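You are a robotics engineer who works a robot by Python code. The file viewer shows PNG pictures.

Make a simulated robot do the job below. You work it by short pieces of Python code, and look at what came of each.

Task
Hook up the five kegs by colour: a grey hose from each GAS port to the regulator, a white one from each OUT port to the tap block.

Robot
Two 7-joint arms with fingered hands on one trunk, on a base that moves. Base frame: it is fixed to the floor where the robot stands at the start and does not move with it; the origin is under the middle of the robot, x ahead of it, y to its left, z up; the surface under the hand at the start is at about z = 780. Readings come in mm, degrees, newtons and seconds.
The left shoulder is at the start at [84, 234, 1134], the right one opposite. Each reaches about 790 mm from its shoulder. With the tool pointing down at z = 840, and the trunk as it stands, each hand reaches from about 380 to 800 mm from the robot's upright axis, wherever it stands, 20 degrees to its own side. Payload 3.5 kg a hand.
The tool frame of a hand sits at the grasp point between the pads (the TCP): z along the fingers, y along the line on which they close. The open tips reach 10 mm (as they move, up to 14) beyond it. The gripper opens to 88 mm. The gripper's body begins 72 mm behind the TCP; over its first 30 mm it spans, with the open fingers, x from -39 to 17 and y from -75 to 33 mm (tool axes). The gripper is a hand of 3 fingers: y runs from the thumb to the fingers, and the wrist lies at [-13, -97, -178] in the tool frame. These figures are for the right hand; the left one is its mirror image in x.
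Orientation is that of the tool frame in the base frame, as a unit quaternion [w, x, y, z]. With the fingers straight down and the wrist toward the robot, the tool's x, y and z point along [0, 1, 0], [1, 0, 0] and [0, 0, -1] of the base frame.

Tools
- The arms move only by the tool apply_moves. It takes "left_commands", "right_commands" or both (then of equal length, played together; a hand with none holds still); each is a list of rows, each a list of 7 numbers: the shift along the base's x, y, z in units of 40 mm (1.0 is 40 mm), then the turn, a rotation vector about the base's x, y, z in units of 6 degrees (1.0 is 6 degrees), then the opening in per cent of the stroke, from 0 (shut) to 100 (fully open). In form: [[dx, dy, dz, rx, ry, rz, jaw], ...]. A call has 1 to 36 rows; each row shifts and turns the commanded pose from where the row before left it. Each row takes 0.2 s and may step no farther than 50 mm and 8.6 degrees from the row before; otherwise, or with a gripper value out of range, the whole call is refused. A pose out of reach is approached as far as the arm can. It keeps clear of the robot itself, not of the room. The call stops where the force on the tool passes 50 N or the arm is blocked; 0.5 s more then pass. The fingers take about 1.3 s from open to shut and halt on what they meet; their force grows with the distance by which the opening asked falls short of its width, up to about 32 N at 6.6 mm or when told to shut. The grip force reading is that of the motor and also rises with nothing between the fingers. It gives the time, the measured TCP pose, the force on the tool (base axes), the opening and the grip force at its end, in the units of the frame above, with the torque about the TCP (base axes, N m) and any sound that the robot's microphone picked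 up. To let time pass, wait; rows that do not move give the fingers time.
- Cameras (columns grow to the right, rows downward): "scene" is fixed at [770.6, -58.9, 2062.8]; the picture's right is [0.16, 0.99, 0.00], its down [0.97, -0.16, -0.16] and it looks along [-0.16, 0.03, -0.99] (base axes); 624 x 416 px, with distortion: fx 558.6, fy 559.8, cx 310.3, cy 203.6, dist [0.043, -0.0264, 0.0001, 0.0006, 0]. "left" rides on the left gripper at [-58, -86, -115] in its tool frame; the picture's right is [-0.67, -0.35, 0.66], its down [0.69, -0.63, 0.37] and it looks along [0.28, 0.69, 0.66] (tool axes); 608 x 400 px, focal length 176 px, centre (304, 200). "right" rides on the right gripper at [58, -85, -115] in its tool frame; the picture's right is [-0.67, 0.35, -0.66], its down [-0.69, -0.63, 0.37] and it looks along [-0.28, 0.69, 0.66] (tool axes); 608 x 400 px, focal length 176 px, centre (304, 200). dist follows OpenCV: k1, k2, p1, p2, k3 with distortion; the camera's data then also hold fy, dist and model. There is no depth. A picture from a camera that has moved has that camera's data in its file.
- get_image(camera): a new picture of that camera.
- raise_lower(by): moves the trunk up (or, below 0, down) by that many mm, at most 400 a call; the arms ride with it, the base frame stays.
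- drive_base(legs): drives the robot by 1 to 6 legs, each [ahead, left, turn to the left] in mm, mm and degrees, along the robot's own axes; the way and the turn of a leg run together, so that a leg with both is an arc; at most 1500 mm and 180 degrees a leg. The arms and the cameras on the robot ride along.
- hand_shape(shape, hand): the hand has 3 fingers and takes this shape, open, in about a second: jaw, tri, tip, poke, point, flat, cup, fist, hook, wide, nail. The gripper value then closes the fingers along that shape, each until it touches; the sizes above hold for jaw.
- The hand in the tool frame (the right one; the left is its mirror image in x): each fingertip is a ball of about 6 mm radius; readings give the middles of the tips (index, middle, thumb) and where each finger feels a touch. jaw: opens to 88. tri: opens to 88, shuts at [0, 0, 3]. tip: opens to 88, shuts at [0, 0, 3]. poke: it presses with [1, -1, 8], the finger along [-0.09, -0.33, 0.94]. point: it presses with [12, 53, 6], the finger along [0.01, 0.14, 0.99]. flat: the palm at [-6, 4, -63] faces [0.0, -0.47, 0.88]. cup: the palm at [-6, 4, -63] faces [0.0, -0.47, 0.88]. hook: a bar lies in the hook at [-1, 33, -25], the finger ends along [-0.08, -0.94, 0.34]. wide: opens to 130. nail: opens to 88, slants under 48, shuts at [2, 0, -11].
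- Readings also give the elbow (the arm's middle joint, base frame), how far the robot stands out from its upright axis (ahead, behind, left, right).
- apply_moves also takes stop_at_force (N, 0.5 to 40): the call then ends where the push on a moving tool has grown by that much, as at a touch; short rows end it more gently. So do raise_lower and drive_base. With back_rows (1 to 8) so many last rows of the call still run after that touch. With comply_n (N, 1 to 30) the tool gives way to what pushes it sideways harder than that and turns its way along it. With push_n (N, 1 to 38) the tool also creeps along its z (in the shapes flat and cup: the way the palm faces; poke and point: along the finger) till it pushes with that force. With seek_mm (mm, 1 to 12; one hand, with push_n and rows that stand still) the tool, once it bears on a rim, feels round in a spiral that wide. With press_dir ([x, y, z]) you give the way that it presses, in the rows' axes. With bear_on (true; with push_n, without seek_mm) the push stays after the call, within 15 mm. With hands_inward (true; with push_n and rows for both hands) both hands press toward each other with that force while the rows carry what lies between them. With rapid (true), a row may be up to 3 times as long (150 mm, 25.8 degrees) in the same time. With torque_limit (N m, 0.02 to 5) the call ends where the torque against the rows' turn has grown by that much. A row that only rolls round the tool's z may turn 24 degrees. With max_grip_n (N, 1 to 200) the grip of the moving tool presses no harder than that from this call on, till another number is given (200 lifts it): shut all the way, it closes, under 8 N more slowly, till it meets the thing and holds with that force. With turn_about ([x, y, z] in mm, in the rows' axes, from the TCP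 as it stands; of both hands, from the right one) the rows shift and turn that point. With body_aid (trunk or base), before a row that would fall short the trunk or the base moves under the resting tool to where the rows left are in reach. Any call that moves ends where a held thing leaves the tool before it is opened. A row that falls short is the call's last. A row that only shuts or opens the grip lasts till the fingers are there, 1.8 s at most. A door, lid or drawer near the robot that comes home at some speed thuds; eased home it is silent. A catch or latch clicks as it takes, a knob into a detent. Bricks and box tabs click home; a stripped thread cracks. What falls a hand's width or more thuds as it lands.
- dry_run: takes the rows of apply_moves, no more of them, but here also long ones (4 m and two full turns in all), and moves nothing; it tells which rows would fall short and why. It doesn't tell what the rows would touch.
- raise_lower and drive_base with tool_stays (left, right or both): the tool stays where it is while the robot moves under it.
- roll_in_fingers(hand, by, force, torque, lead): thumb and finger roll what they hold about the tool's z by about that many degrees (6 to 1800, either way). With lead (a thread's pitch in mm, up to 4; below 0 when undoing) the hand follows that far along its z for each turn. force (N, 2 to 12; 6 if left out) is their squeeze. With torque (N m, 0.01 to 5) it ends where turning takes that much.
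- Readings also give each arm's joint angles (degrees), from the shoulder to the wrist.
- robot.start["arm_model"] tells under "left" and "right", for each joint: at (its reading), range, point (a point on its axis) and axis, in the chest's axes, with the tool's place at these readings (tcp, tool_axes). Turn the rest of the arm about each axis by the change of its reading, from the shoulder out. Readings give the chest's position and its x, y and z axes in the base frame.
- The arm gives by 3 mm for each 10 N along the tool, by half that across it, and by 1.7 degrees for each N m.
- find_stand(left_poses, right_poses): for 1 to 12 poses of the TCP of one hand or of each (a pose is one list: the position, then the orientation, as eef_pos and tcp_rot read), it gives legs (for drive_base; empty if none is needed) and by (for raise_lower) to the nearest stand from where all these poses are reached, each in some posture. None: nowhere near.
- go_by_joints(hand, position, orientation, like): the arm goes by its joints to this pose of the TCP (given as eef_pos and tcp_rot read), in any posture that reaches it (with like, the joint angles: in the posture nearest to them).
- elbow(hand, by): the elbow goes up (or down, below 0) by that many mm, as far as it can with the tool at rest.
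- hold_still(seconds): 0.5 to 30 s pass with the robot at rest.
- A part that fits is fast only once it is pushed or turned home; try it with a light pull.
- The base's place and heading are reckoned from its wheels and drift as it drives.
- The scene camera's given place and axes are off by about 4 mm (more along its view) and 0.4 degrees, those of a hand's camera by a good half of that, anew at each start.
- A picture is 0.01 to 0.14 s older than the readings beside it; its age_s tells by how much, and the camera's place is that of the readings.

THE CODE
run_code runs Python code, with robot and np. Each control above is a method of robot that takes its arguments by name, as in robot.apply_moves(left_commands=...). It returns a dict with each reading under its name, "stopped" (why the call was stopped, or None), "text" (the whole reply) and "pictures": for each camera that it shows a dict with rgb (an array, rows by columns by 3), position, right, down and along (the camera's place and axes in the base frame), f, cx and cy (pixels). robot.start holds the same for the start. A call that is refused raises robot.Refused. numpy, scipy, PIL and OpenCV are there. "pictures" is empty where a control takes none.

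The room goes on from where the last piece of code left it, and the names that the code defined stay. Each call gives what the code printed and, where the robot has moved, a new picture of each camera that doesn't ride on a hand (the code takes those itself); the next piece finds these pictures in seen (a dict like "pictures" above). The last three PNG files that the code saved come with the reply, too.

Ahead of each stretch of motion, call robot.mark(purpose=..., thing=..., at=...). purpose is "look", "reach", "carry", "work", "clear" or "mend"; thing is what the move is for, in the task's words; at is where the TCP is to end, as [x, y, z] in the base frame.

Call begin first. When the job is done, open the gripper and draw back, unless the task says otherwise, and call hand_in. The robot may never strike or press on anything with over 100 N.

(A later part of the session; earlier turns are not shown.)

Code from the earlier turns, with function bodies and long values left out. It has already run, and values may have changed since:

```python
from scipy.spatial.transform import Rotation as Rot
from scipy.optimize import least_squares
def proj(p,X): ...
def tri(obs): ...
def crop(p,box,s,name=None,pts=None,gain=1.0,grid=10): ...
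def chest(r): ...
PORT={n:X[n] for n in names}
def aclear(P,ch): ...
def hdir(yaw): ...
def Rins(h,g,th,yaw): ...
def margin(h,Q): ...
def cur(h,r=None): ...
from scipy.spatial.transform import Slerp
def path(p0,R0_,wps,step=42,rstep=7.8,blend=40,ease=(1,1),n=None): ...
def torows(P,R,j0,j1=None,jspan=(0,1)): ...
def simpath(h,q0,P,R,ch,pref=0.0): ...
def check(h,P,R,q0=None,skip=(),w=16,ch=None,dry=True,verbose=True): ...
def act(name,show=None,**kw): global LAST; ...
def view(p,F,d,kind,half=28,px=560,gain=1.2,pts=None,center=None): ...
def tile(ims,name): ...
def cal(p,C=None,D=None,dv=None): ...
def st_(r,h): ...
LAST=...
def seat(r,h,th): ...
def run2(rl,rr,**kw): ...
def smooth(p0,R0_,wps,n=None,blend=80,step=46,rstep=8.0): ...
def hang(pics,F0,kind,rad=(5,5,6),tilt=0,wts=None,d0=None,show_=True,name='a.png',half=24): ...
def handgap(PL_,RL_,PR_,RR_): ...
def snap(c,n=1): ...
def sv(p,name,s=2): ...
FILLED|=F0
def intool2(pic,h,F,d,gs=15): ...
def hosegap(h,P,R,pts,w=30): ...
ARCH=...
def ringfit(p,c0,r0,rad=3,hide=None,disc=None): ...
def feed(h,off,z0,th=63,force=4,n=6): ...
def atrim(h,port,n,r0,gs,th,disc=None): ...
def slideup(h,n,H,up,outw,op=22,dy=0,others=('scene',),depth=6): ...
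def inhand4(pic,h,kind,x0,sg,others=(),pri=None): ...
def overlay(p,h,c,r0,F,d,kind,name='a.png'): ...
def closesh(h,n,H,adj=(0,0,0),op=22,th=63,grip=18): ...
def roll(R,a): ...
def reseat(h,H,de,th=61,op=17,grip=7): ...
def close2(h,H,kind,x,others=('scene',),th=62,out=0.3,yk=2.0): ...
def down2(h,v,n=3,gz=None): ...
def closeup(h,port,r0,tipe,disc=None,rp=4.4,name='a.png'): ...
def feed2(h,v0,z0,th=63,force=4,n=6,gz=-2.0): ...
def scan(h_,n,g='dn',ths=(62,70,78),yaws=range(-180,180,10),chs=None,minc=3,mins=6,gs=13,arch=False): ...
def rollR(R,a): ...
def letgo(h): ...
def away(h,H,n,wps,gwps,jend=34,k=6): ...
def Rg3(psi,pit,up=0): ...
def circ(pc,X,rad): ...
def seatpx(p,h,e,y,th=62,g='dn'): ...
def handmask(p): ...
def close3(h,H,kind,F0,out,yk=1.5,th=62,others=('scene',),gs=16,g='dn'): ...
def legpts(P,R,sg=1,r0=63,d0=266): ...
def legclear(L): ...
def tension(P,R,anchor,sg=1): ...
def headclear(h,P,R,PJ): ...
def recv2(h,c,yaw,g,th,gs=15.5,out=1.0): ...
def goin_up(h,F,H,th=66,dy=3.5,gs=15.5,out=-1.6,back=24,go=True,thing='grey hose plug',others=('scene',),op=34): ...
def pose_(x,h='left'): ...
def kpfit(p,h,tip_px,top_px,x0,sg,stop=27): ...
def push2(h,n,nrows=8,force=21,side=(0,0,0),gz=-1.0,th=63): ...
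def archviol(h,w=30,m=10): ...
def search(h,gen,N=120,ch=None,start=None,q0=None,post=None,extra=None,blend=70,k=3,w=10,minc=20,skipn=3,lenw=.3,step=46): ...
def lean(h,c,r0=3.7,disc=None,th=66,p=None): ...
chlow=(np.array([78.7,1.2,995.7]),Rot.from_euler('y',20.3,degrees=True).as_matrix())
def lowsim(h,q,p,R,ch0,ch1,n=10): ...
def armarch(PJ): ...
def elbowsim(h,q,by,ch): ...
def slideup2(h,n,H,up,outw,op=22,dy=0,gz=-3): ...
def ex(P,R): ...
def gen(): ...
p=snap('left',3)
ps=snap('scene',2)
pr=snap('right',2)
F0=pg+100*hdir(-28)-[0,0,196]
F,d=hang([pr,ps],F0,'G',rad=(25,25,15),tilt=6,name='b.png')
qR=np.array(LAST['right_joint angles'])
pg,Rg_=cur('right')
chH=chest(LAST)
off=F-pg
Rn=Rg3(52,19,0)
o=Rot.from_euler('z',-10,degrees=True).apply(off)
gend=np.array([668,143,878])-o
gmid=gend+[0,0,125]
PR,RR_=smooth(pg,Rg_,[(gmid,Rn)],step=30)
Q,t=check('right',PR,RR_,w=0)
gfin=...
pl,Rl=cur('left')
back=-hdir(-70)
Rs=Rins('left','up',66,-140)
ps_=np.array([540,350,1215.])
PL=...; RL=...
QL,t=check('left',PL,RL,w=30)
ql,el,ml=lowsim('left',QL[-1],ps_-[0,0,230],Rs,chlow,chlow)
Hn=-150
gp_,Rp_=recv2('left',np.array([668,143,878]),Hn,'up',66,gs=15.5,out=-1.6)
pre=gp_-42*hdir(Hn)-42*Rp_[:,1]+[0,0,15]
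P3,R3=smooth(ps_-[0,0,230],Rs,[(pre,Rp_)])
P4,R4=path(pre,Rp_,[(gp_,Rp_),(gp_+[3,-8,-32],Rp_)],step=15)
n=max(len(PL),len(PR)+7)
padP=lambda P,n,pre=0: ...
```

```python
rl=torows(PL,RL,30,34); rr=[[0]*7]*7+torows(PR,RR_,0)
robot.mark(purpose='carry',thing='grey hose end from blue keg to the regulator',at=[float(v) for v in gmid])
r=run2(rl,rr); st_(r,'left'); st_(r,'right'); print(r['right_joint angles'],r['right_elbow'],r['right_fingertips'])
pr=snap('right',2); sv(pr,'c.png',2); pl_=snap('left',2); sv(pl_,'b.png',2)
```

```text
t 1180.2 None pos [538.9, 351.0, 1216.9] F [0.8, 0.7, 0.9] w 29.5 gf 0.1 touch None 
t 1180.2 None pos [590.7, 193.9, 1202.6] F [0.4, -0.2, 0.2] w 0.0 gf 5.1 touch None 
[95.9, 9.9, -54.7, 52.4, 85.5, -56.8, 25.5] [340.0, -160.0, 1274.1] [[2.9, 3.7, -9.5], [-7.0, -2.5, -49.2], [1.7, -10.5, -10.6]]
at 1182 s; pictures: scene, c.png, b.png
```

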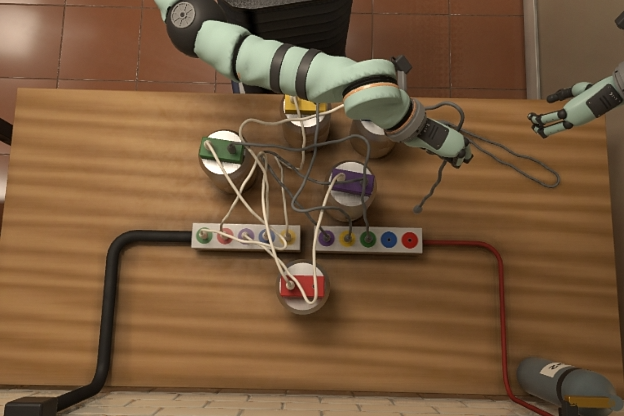

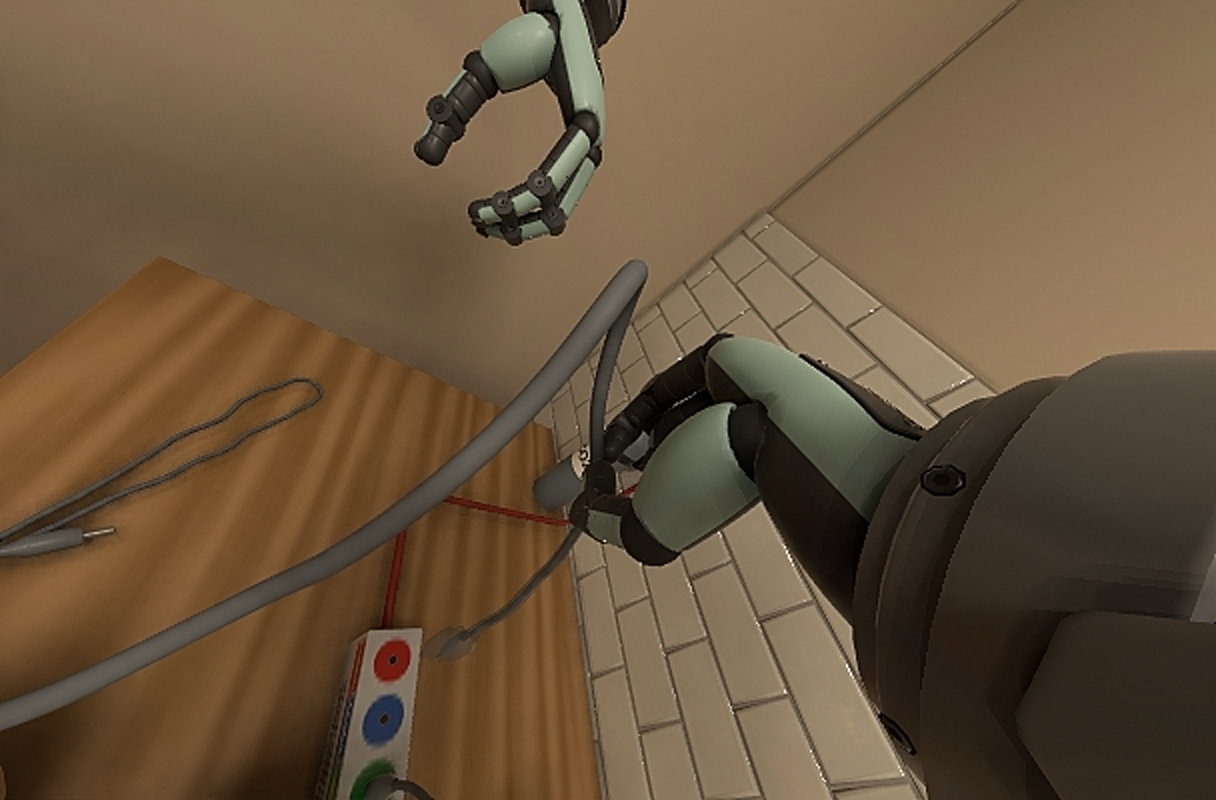

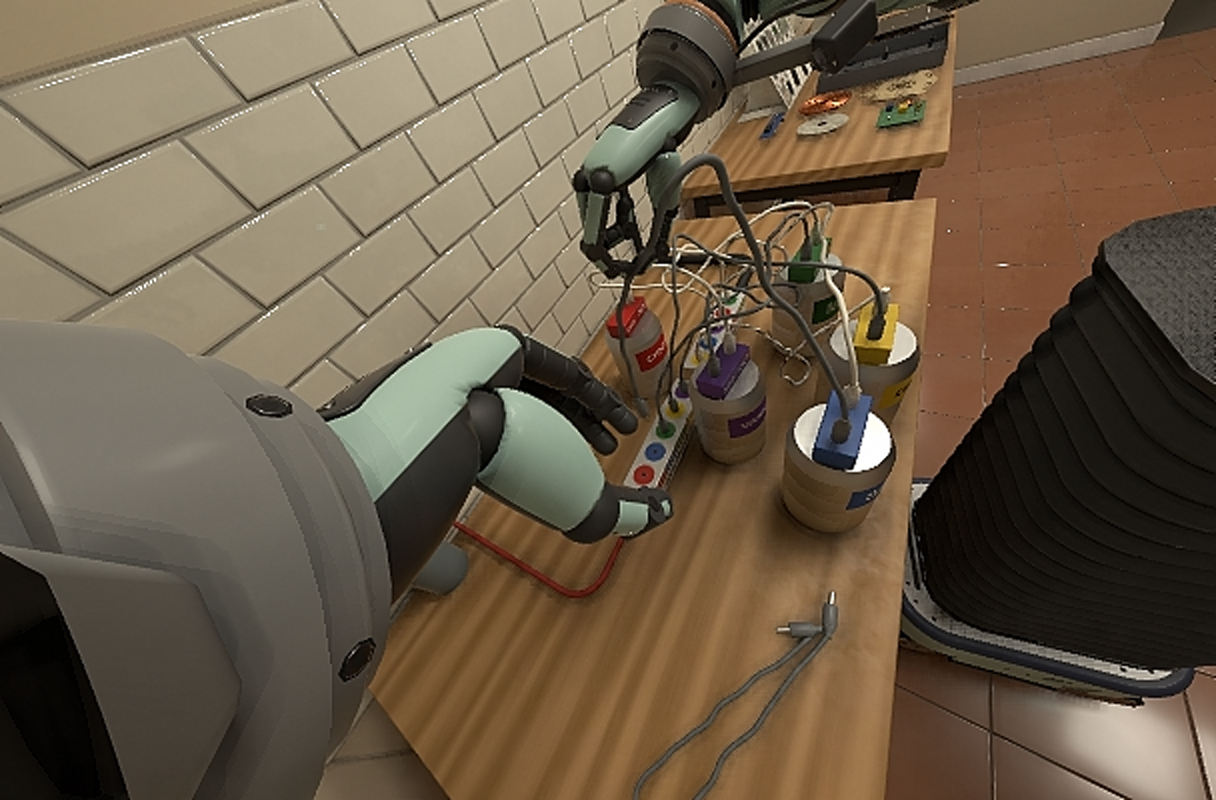

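```python
pg,Rg_=cur('right')
for by in (60,70,80):
    q1=elbowsim('right',LAST['right_joint angles'],by,chest(LAST)); q2,e2,m2=lowsim('right',q1,pg,Rg_,chest(LAST),chlow)
    P2,R2=path(pg,Rg_,[(gend,Rn),(gfin,Rn)],step=30); Q2,e3,PJ2=simpath('right',q2,P2,R2,chlow)
    print(by,'e %.0f %.0f'%(e2,e3.max()),'m %.0f %.0f'%(m2,margin('right',Q2).min()),'aclear %.0f arch %.0f'%(aclear(PJ2,chlow).min(),armarch(PJ2).min()),Q2[-1].round().astype(int).tolist(),PJ2[-1,3].round())
robot.mark(purpose='carry',thing='grey hose end to the blue regulator port',at=[float(v) for v in gend])
r=act('elbow',hand='right',by=72); st_(r,'right'); print(r['right_joint angles'],r['right_elbow'])
r=act('raise_lower',by=-230,tool_stays='right'); st_(r,'right'); st_(r,'left'); print(r['right_joint angles'],r['right_elbow'],r['chest position'],r['left_joint angles'],r['right_fingertips'])
pr=snap('right',2); sv(pr,'c.png',2); pl_=snap('left',2); sv(pl_,'b.png',2)
```

```text
60 e 0 0 m 21 22 aclear 48 arch 16 [134, 32, -80, 70, 109, -52, 37] [ 410. -217. 1140.]
70 e 0 0 m 20 21 aclear 49 arch 25 [138, 33, -86, 70, 114, -48, 35] [ 402. -215. 1154.]
80 e 0 0 m 18 19 aclear 49 arch 34 [141, 33, -92, 70, 118, -43, 32] [ 394. -212. 1168.]
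t 1183.3 None pos [591.4, 193.4, 1201.3] F [0.0, -0.6, 0.2] w 0.0 gf 5.4 touch None 
[109.8, 14.9, -87.3, 52.4, 111.1, -36.5, 21.5] [330.1, -165.4, 1344.5]
t 1187.7 None pos [589.5, 194.5, 1204.7] F [-0.4, -1.3, -0.8] w 0.0 gf 5.4 touch None 
t 1187.7 None pos [537.3, 351.6, 987.5] F [0.7, -0.6, -0.6] w 29.5 gf 0.0 touch None 
[150.6, 19.1, -76.9, 36.7, 132.7, -71.3, 26.6] [350.2, -129.4, 1200.0] [77.2, 0.2, 997.1] [91.8, 92.5, -52.4, 78.0, -76.8, 106.7, 120.6] [[3.5, 4.3, -10.1], [-7.0, -2.5, -49.2], [1.7, -10.5, -10.6]]
at 1189 s; pictures: scene, c.png, b.png
```

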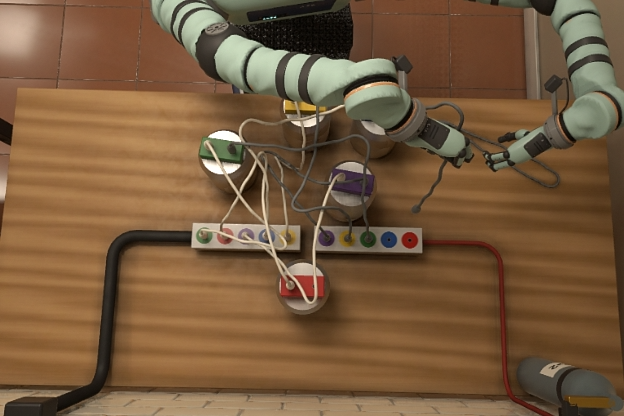

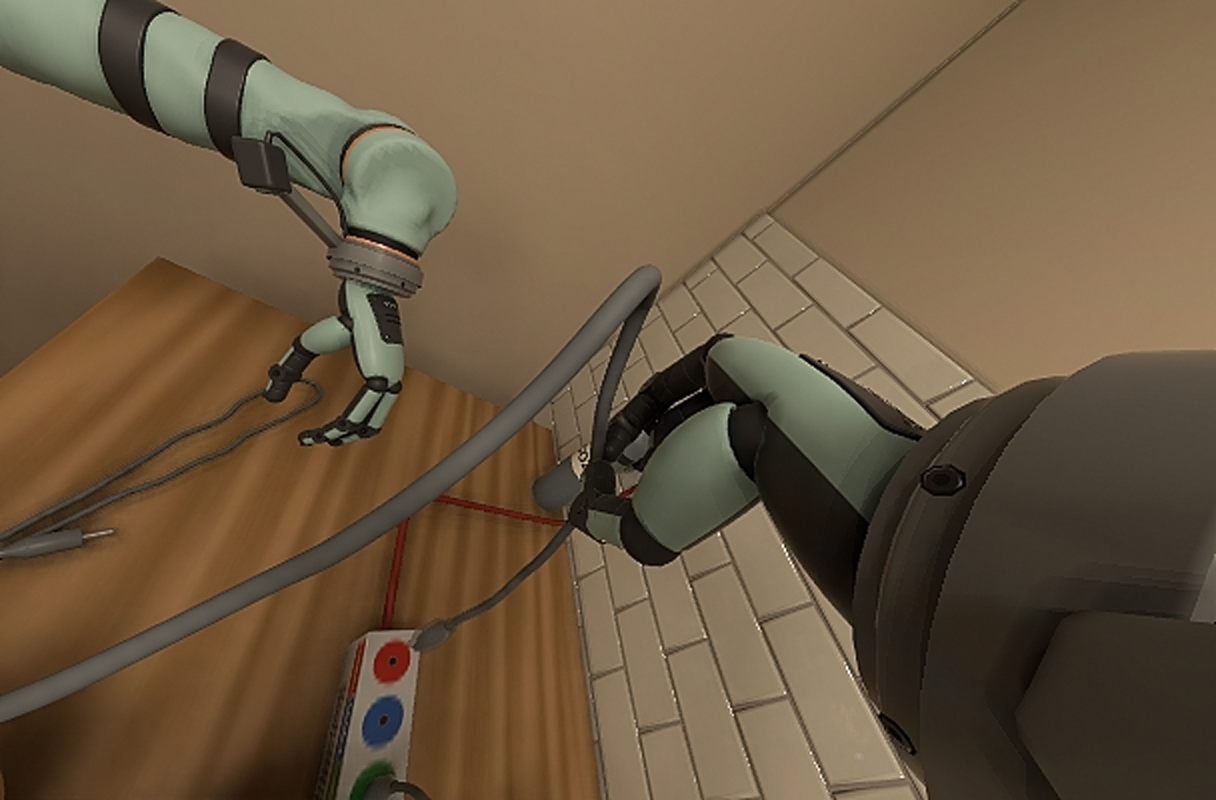

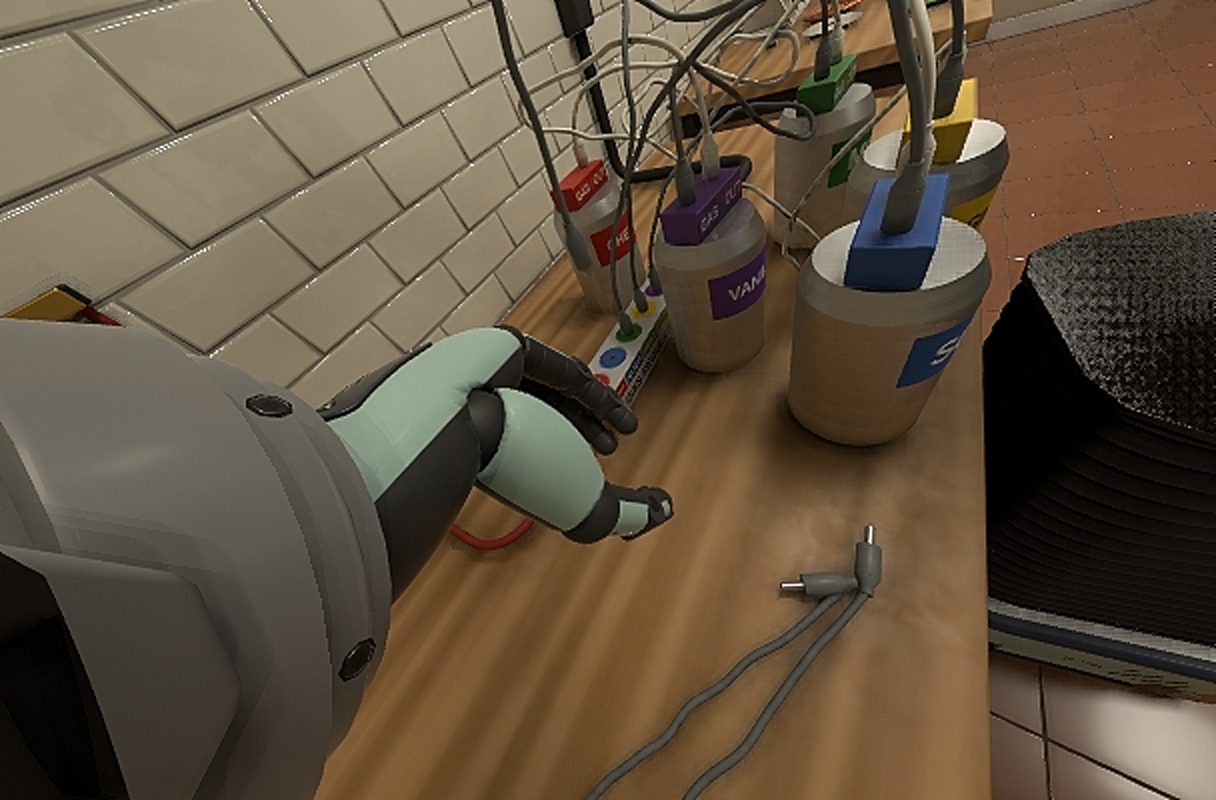

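```python
ps=snap('scene',1); pr=snap('right',1); pl_=snap('left',1)
X,e=tri([(cal(ps),(415.5,209.5)),(cal(pr),(212,319)),(cal(pl_),(291,133))]); print(X,e)
pg,Rg_=cur('right')
F,d=hang([pl_,pr,ps],X,'G',rad=(12,12,10),tilt=8,name='b.png'); print(F-pg,d)
crop(pr,(260,190,350,280),10,'a.png',gain=2.2,grid=5)
```

```text
[634.  175.3 977.8] [array([ 0.2, -0.2]), array([0. , 0.5]), array([-0.1,  0.1])]
front [634.4 172.8 980.2] d [0.01, 0.01, -1.0] scores [0.3, 0.43, 0.33]
[  44.9  -21.7 -224.5] [ 0.  0. -1.]
at 1189 s; pictures: b.png, a.png
```

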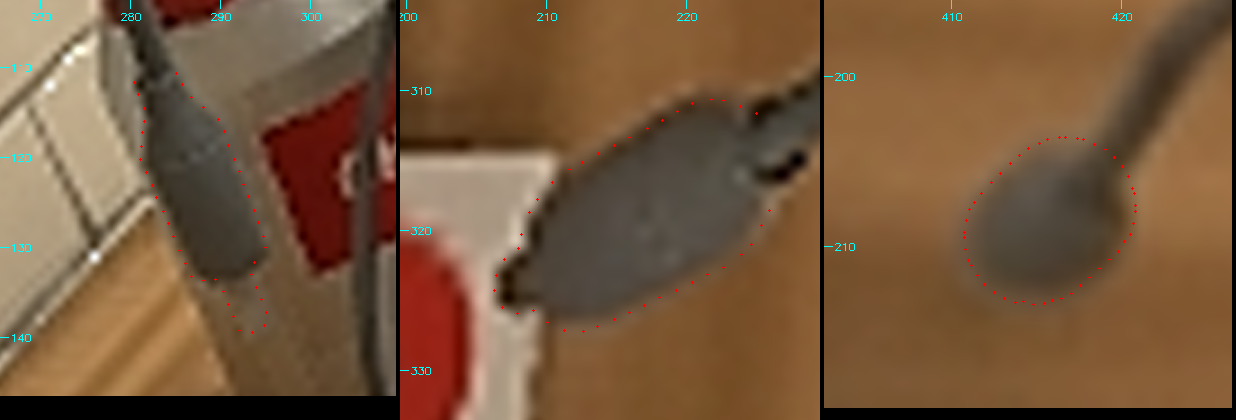

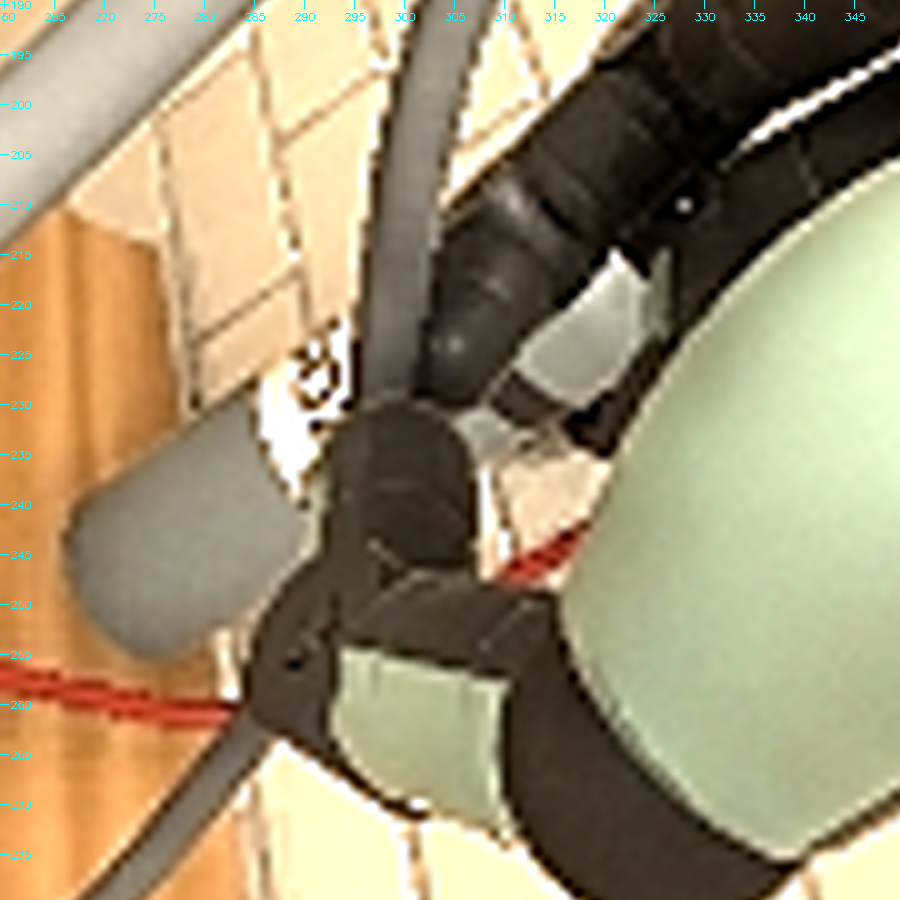

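```python
qR=np.array(LAST['right_joint angles']); chL=chest(LAST)
gend=np.array([668,146,878])-np.array([40,-19,-227]); print(gend)
for psi,pit,up in ((52,19,0),(52,24,0),(50,24,8),(46,26,12),(46,28,18)):
    Rn=Rg3(psi,pit,up); P2,R2=path(pg,Rg_,[(gend,Rn),(gend+[5,-10,-45],Rn)],step=20); Q2,e3,PJ2=simpath('right',qR,P2,R2,chL)
    print(psi,pit,up,'e %.0f'%(e3.max()),'m %.0f %.0f'%(margin('right',Q2).min(),margin('right',Q2)[-1]),'aclear %.0f arch %.0f hand %.0f'%(aclear(PJ2,chL).min(),armarch(PJ2).min(),10-archviol('right',0)(P2,R2)),Q2[-1].round().astype(int).tolist(),PJ2[-1,3].round(), robot.dry_run(right_commands=torows(P2,R2,0))['text'][:60])
```

```text
[ 628  165 1105]
52 19 0 e 0 m 20 34 aclear 46 arch 25 hand 49 [136, 32, -85, 66, 116, -49, 30] [ 403. -213. 1152.] every row is in reach
right fingertips at the last pose, as 
52 24 0 e 0 m 20 34 aclear 47 arch 22 hand 37 [136, 35, -87, 72, 109, -40, 34] [ 403. -228. 1154.] every row is in reach
right fingertips at the last pose, as 
50 24 8 e 0 m 21 35 aclear 47 arch 18 hand 44 [135, 35, -86, 71, 112, -39, 37] [ 406. -232. 1148.] every row is in reach
right fingertips at the last pose, as 
46 26 12 e 0 m 21 33 aclear 48 arch 22 hand 42 [137, 37, -91, 75, 106, -34, 49] [ 400. -237. 1158.] every row is in reach
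right fingertips at the last pose, as 
46 28 18 e 0 m 21 34 aclear 48 arch 17 hand 33 [136, 38, -91, 76, 105, -29, 52] [ 403. -246. 1153.] every row is in reach
right fingertips at the last pose, as
at 1189 s; pictures: scene
```

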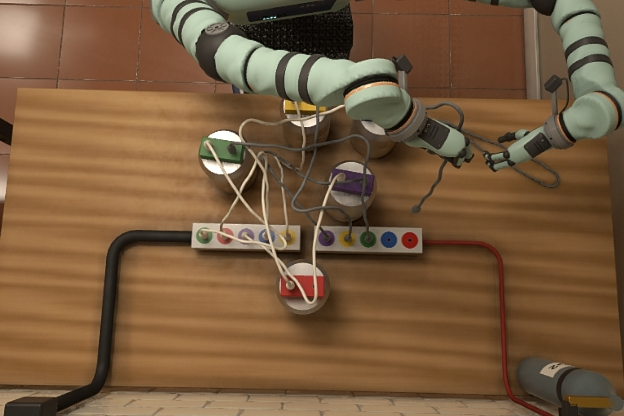

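```python
Rn=Rg3(52,23,8); PR,RR_=smooth(pg,Rg_,[(gend,Rn)],step=14)
H=-150; Fe=np.array([668,146,878.]); gp_,Rp_=recv2('left',Fe,H,'up',66,gs=15.5,out=-1.6); pre=gp_-42*hdir(H)-42*Rp_[:,1]+[0,0,15]
pl,Rl=cur('left'); PL,RL=smooth(pl,Rl,[(pre+[-30,75,45],Rp_),(pre,Rp_)],step=30,blend=60)
QL,t=check('left',PL,RL,w=30); Q,t2=check('right',PR,RR_,w=0)
n=max(len(PL),len(PR)); print(handgap(padP(PL,n),padP(RL,n),padP(PR,n),padP(RR_,n)).round())
print(hosegap('left',PL,RL,[Fe,Fe+[0,0,110],gend],w=30))
if 'every row' in t and 'every row' in t2:
    robot.mark(purpose='reach',thing='grey hose plug',at=[float(v) for v in pre])
    r=run2(torows(PL,RL,34),torows(PR,RR_,0)); st_(r,'left'); st_(r,'right'); print(r['right_joint angles'],r['right_elbow'],r['right_fingertips'])
    pr=snap('right',1); sv(pr,'c.png',2); pl_=snap('left',1); sv(pl_,'b.png',2)
```

```text
rows 16 hand clear (85.5, 'reg', [10.0, 36.0, -17.0]) at 16 | sim err 0 margin 29 arm clear 78@15 minJ6 107 end [106.  48. -63.  31. -90. 111. 102.] elbow [ 423.  330. 1028.]
  dry: every row is in reach
rows 16 hand clear (107.7, 'plugpG', [2.0, -16.0, -16.0]) at 16 | sim err 0 margin 20 arm clear 44@0 minJ6 49 end [137.  32. -81.  61. 122. -49.  30.] elbow [ 401. -211. 1156.]
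  dry: every row is in reach
[187. 186. 185. 181. 176. 169. 161. 153. 146. 141. 131. 118. 108. 102.  98.  96.  95.]
[180 179 177 172 164 153 139 123 106  86  68  54  44  38  35  33  32]
t 1193.5 None pos [684.0, 203.2, 908.7] F [-0.8, 0.0, -0.7] w 29.5 gf 0.0 touch None 
t 1193.5 None pos [628.5, 164.8, 1101.5] F [-0.5, 0.8, -0.1] w 0.0 gf 5.2 touch None 
[136.4, 32.3, -79.0, 63.3, 119.4, -50.1, 32.0] [401.3, -214.4, 1155.2] [[3.5, 4.3, -10.1], [-7.0, -2.5, -49.2], [1.7, -10.5, -10.6]]
at 1194 s; pictures: scene, c.png, b.png
```

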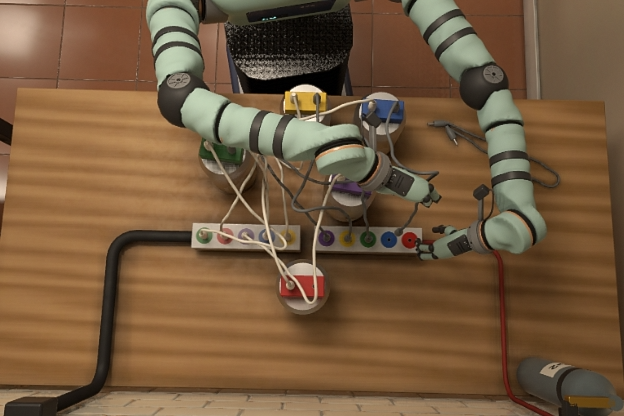

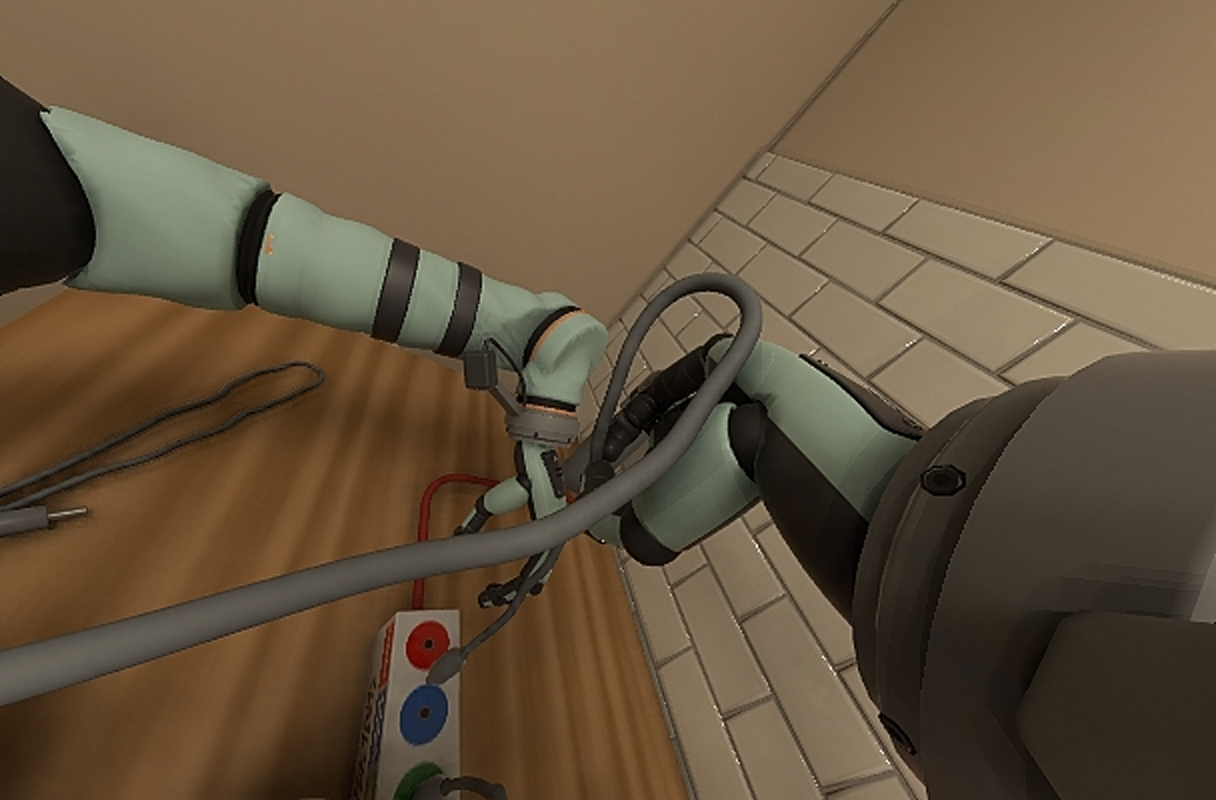

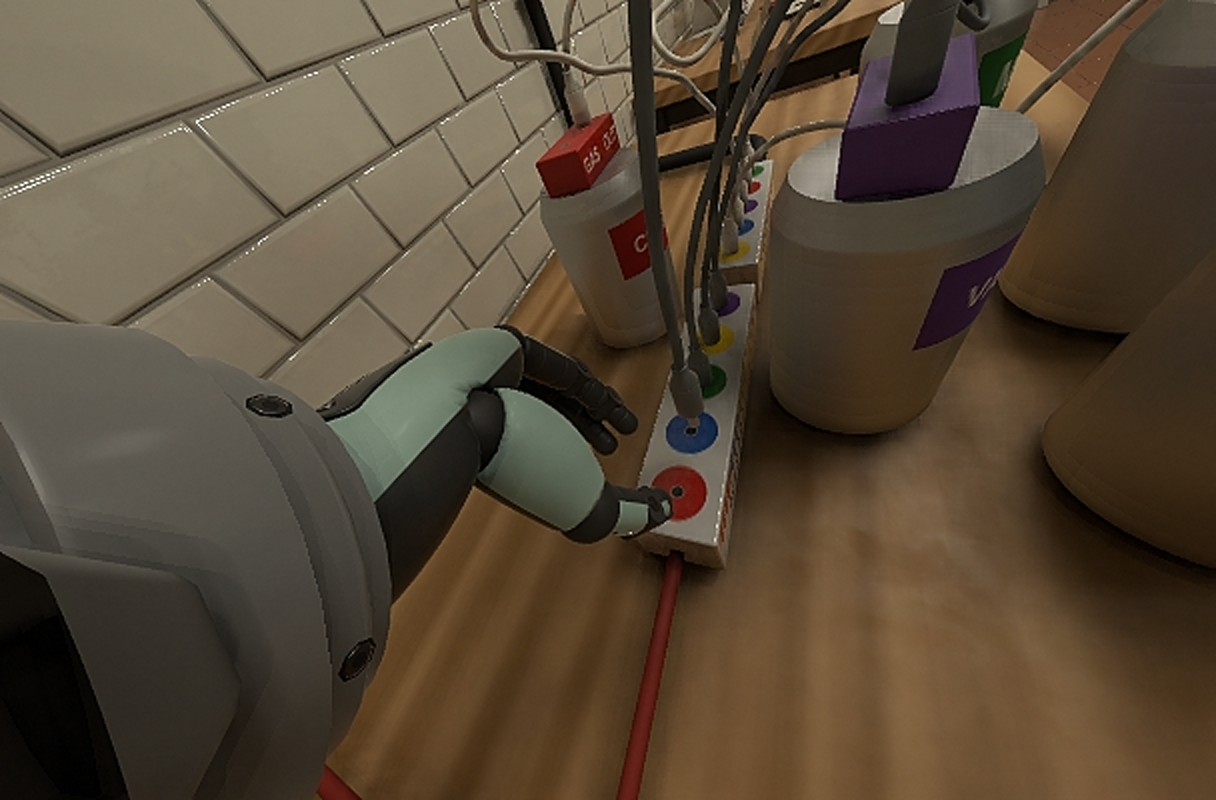

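```python
r=act('hold_still',seconds=2.5)
out=[]
F=np.array([668,146,875.])
for i in range(3):
    pl_=snap('left',1); pr=snap('right',1); ps=snap('scene',1)
    F,d=hang([pl_,pr,ps],F,'G',rad=(8,8,6),tilt=6,name='b.png',wts=[1,.7,.5]); out.append(F)
print(np.round(out,1), LAST['right_fingertips'])
```

```text
front [663.2 149.7 876.3] d [0.01, 0.0, -1.0] scores [0.41, 0.42, 0.34]
front [663.2 149.7 876.2] d [0.01, 0.0, -1.0] scores [0.41, 0.43, 0.34]
front [663.2 149.7 876.3] d [0.01, 0.01, -1.0] scores [0.42, 0.44, 0.35]
[[663.2 149.7 876.3]
 [663.2 149.7 876.2]
 [663.2 149.7 876.3]] [[3.5, 4.3, -10.1], [-7.0, -2.5, -49.2], [1.7, -10.5, -10.6]]
at 1197 s; pictures: scene, b.png
```

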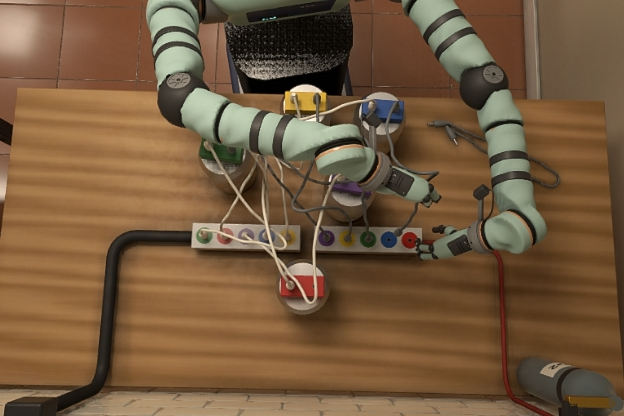

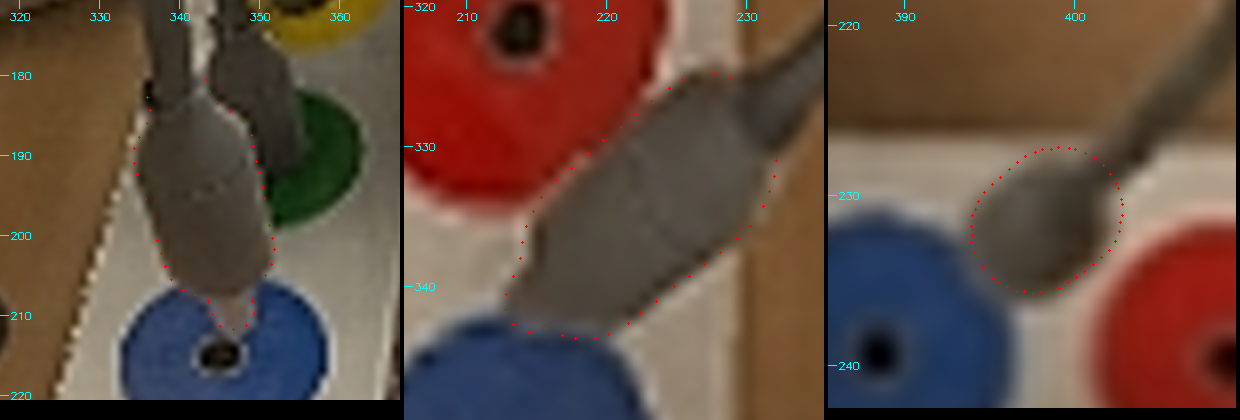

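```python
h='left'; H=-150; Hd=H+180
P,R=goin_up(h,F,H,go=False)
```

```text
rows 6 hand clear (37.7, 'plugRg', [-5.0, 36.0, -17.0]) at 6 | sim err 0 margin 32 arm clear 78@2 minJ6 98 end [100.  52. -58.  53. -88.  98. 122.] elbow [ 414.  361. 1005.]
  dry: every row is in reach
gap to plug axis [29 24 16  9  4  2  3] hose [33 28 21 17 15 14 15]
at 1197 s; pictures: scene
```

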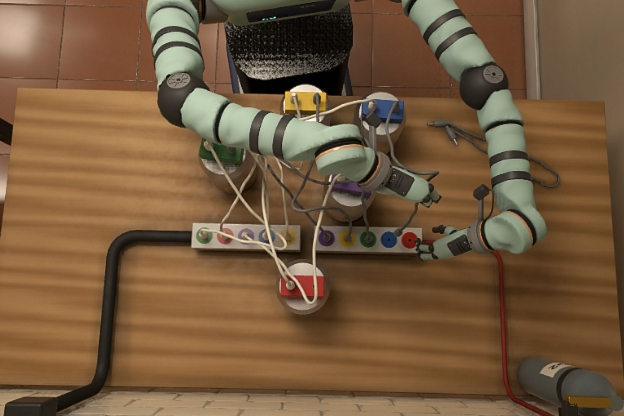

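```python
P,R=goin_up(h,F,H,go=True)
pics=[snap('left',2),snap('right',1),snap('scene',1)]
F2,d2=hang(pics,F,'G',rad=(3,3,3),tilt=3,wts=[1,.6,.4],name='b.png'); a=intool2(pics[0],h,F,d,15); b=intool2(pics[0],h,F2,d2,15)
crop(pics[0],(273,195,363,275),10,'a.png',gain=2.0,grid=5)
```

```text
rows 6 hand clear (37.7, 'plugRg', [-5.0, 36.0, -17.0]) at 6 | sim err 0 margin 32 arm clear 78@2 minJ6 98 end [100.  52. -58.  53. -88.  98. 122.] elbow [ 414.  361. 1005.]
  dry: every row is in reach
gap to plug axis [29 24 16  9  4  2  3] hose [33 28 21 17 15 14 15]
t 1199.6 None pos [662.0, 150.6, 895.8] F [-0.7, -1.1, -0.3] w 29.5 gf 0.0 touch None 
[ 0.9 -2.   1.3] elbow [410.8, 359.5, 1007.7]
front [662.9 149.5 878.1] d [0.02, -0.02, -1.0] scores [0.27, 0.41, 0.35]
plug in tool: along 16.9 out 2.0 y 0.9 theta 114.9
plug in tool: along 15.1 out 1.6 y 0.6 theta 114.8
at 1200 s; pictures: scene, b.png, a.png
```

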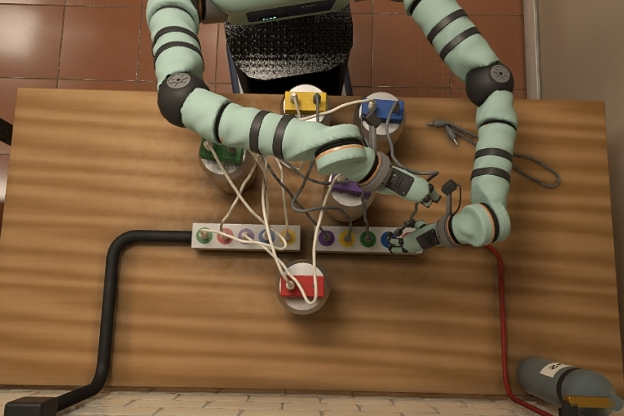

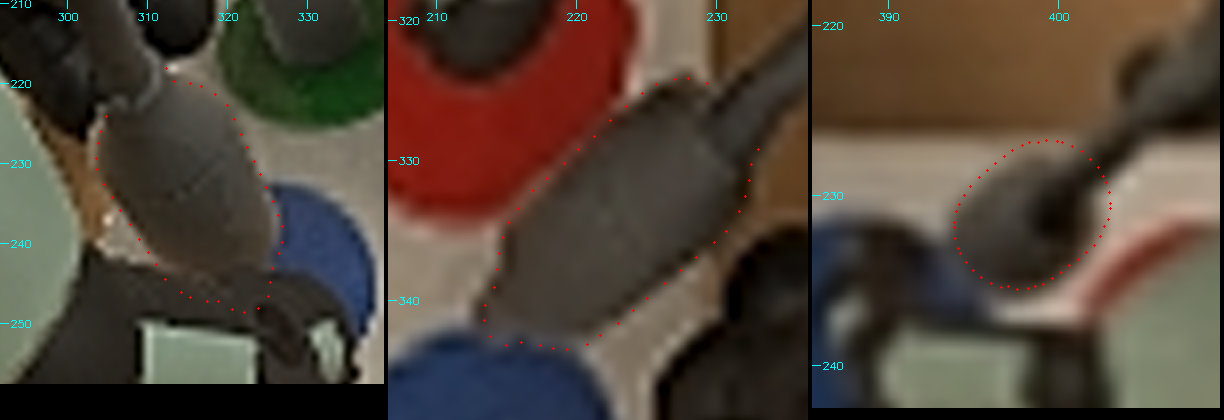

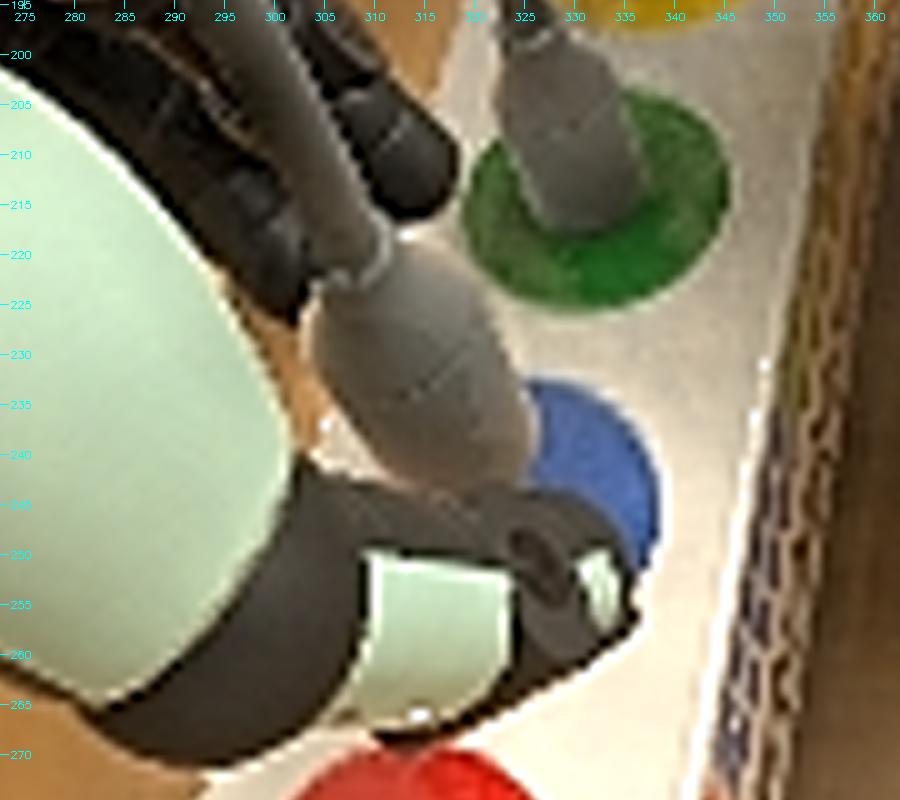

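```python
F0=(F+F2)/2
s_=close3('left',Hd,'G',F0,1.1,th=114,gs=15.5,yk=1)
p=snap('left',3); crop(p,(273,195,363,275),10,'a.png',gain=2.0,grid=5)
pr=snap('right',2); crop(pr,(195,305,255,365),14,'b.png',gain=2.0,grid=5)
```

```text
left over [ 0.6 -0.4 -0.5]
t 1202.0 None pos [662.1, 150.9, 896.1] F [0.6, 0.0, 0.3] w 11.0 gf 3.7 touch [[-1.0, 6.6, 0.8], [8.4, 7.7, 4.1], [0.7, -4.5, 1.1]] 
t 1202.0 gf 3.7 w 11.0 centre [-2.9  1.3] ridges -2.8 3.8 tips y [ 10.4  13.1 -10.9]
at 1202 s; pictures: scene, a.png, b.png
```

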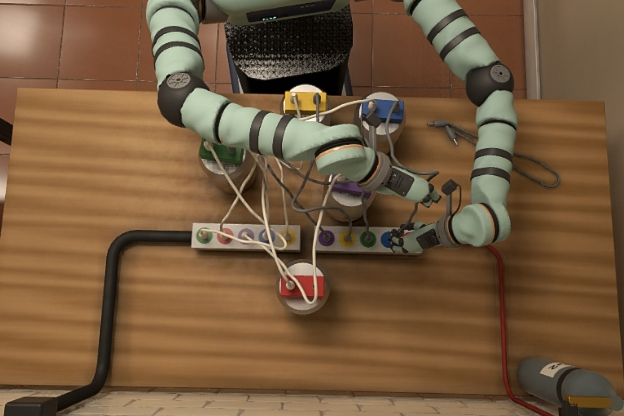

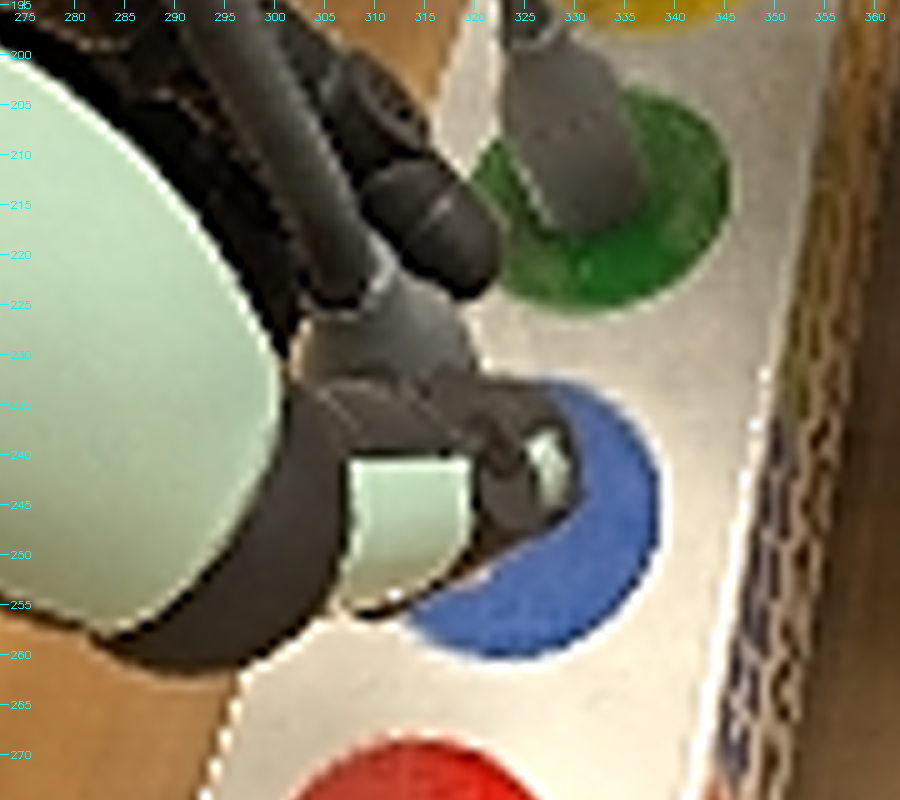

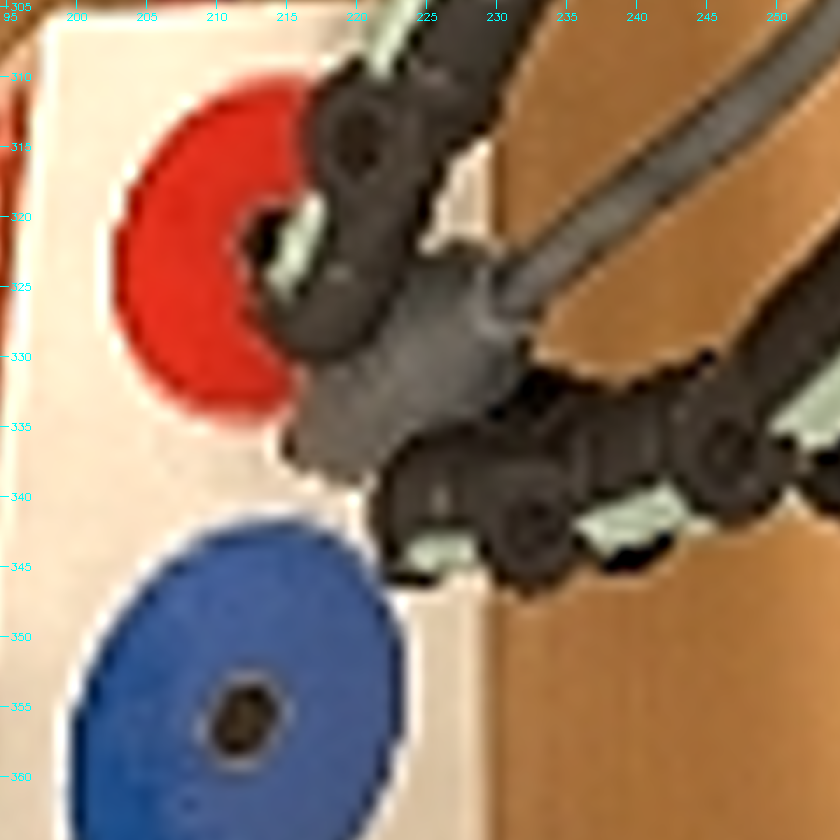

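```python
r=act('hold_still',seconds=0.5); st_(r,h); seat(r,h,114)
p=snap('left',4); pr=snap('right',4)
Fh,dh,Ft,dt=inhand4(p,h,'G',[15.8,3,1,112,0],[2,1.5,1,5,4],others=[pr])
tile([view(p,Fh,dh,'G',half=24,px=620,gain=2.0),view(pr,Fh,dh,'G',half=18,px=620,gain=2.0)],'a.png')
print(np.ravel(proj(cal(p),Fh+14.3*dh)).round(1),np.ravel(proj(cal(pr),Fh+14.3*dh)).round(1))
```

```text
t 1202.5 None pos [662.1, 150.9, 896.1] F [-0.4, 0.7, 0.5] w 11.0 gf 4.7 touch [[-1.8, 6.3, 0.6], [8.1, 9.2, 4.1], [1.7, -5.4, 1.6]] 
t 1202.5 gf 4.7 w 11.0 centre [-3.6  1.8] ridges -2.5 4.0 tips y [ 9.2 13.1 -8.8]
in hand: along 13.1 out 3.7 y 0.3 theta 106.3 side -2.3 score 0.350 | tip [660.2 150.4 864.6] tilt 8.3
[324.6 245.7] [213.8 339.8]
at 1202 s; pictures: scene, a.png
```

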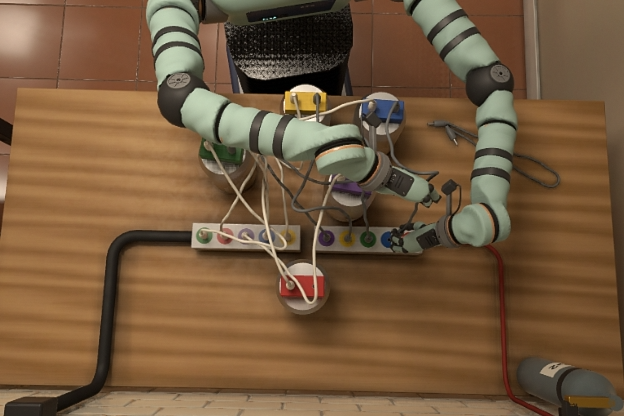

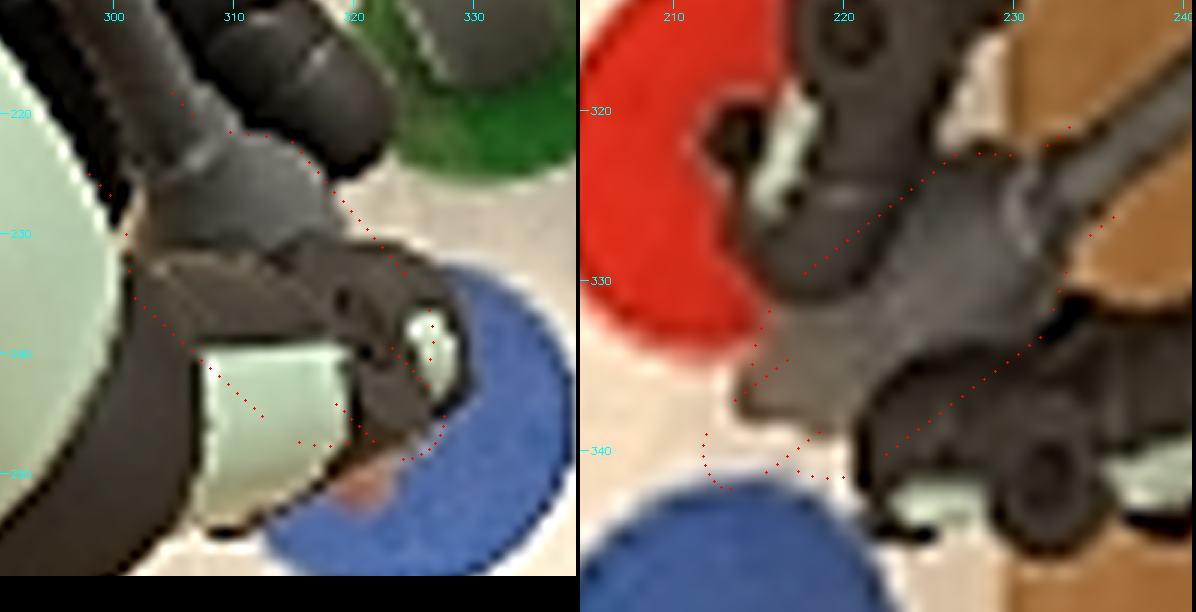

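```python
def kp2(h,p,obs,x0,sg):
    p0,R0_=p['tp'],p['tR']; x0=np.array(x0,float); pcs=[(cal(o[0]),)+tuple(o[1:]) for o in obs]
    def res(x):
        Ft,dt=pose_(x,h); F=p0+R0_@Ft; d=R0_@dt
        return np.r_[np.concatenate([(np.ravel(proj(pc,F+s*d))-uv)/w for pc,s,uv,w in pcs]),(x-x0)/sg]
    x=least_squares(res,x0).x; Ft,dt=pose_(x,h); F=p0+R0_@Ft; d=R0_@dt
    print('x',x.round(1),'res',res(x).round(1),'tip',(F+14.3*d).round(1),'tilt %.1f'%np.degrees(np.arccos(-d[2])),d.round(3)); kp2.x=x; return F,d,Ft,dt
Fh,dh,Ft,dt=kp2(h,p,[(p,14.3,(320.8,250.3),.4),(p,-27,(306.3,221.5),.7),(pr,-27,(231.3,325.3),.7),(pr,0,(218,334.5),1.0)],[15.8,3.5,1.5,112,0],[1.5,1.2,1,8,8])
tile([view(p,Fh,dh,'G',half=24,px=620,gain=2.0),view(pr,Fh,dh,'G',half=18,px=620,gain=2.0)],'a.png')
```

```text
x [ 12.6   4.2   0.3 115.6  -8.4] res [ 0.5 -0.6  0.1  2.2  0.2  3.6  3.  -2.  -2.1  0.6 -1.2  0.5 -1. ] tip [663.4 155.4 866.9] tilt 8.5 [-0.1  0.1 -1. ]
at 1202 s; pictures: a.png
```

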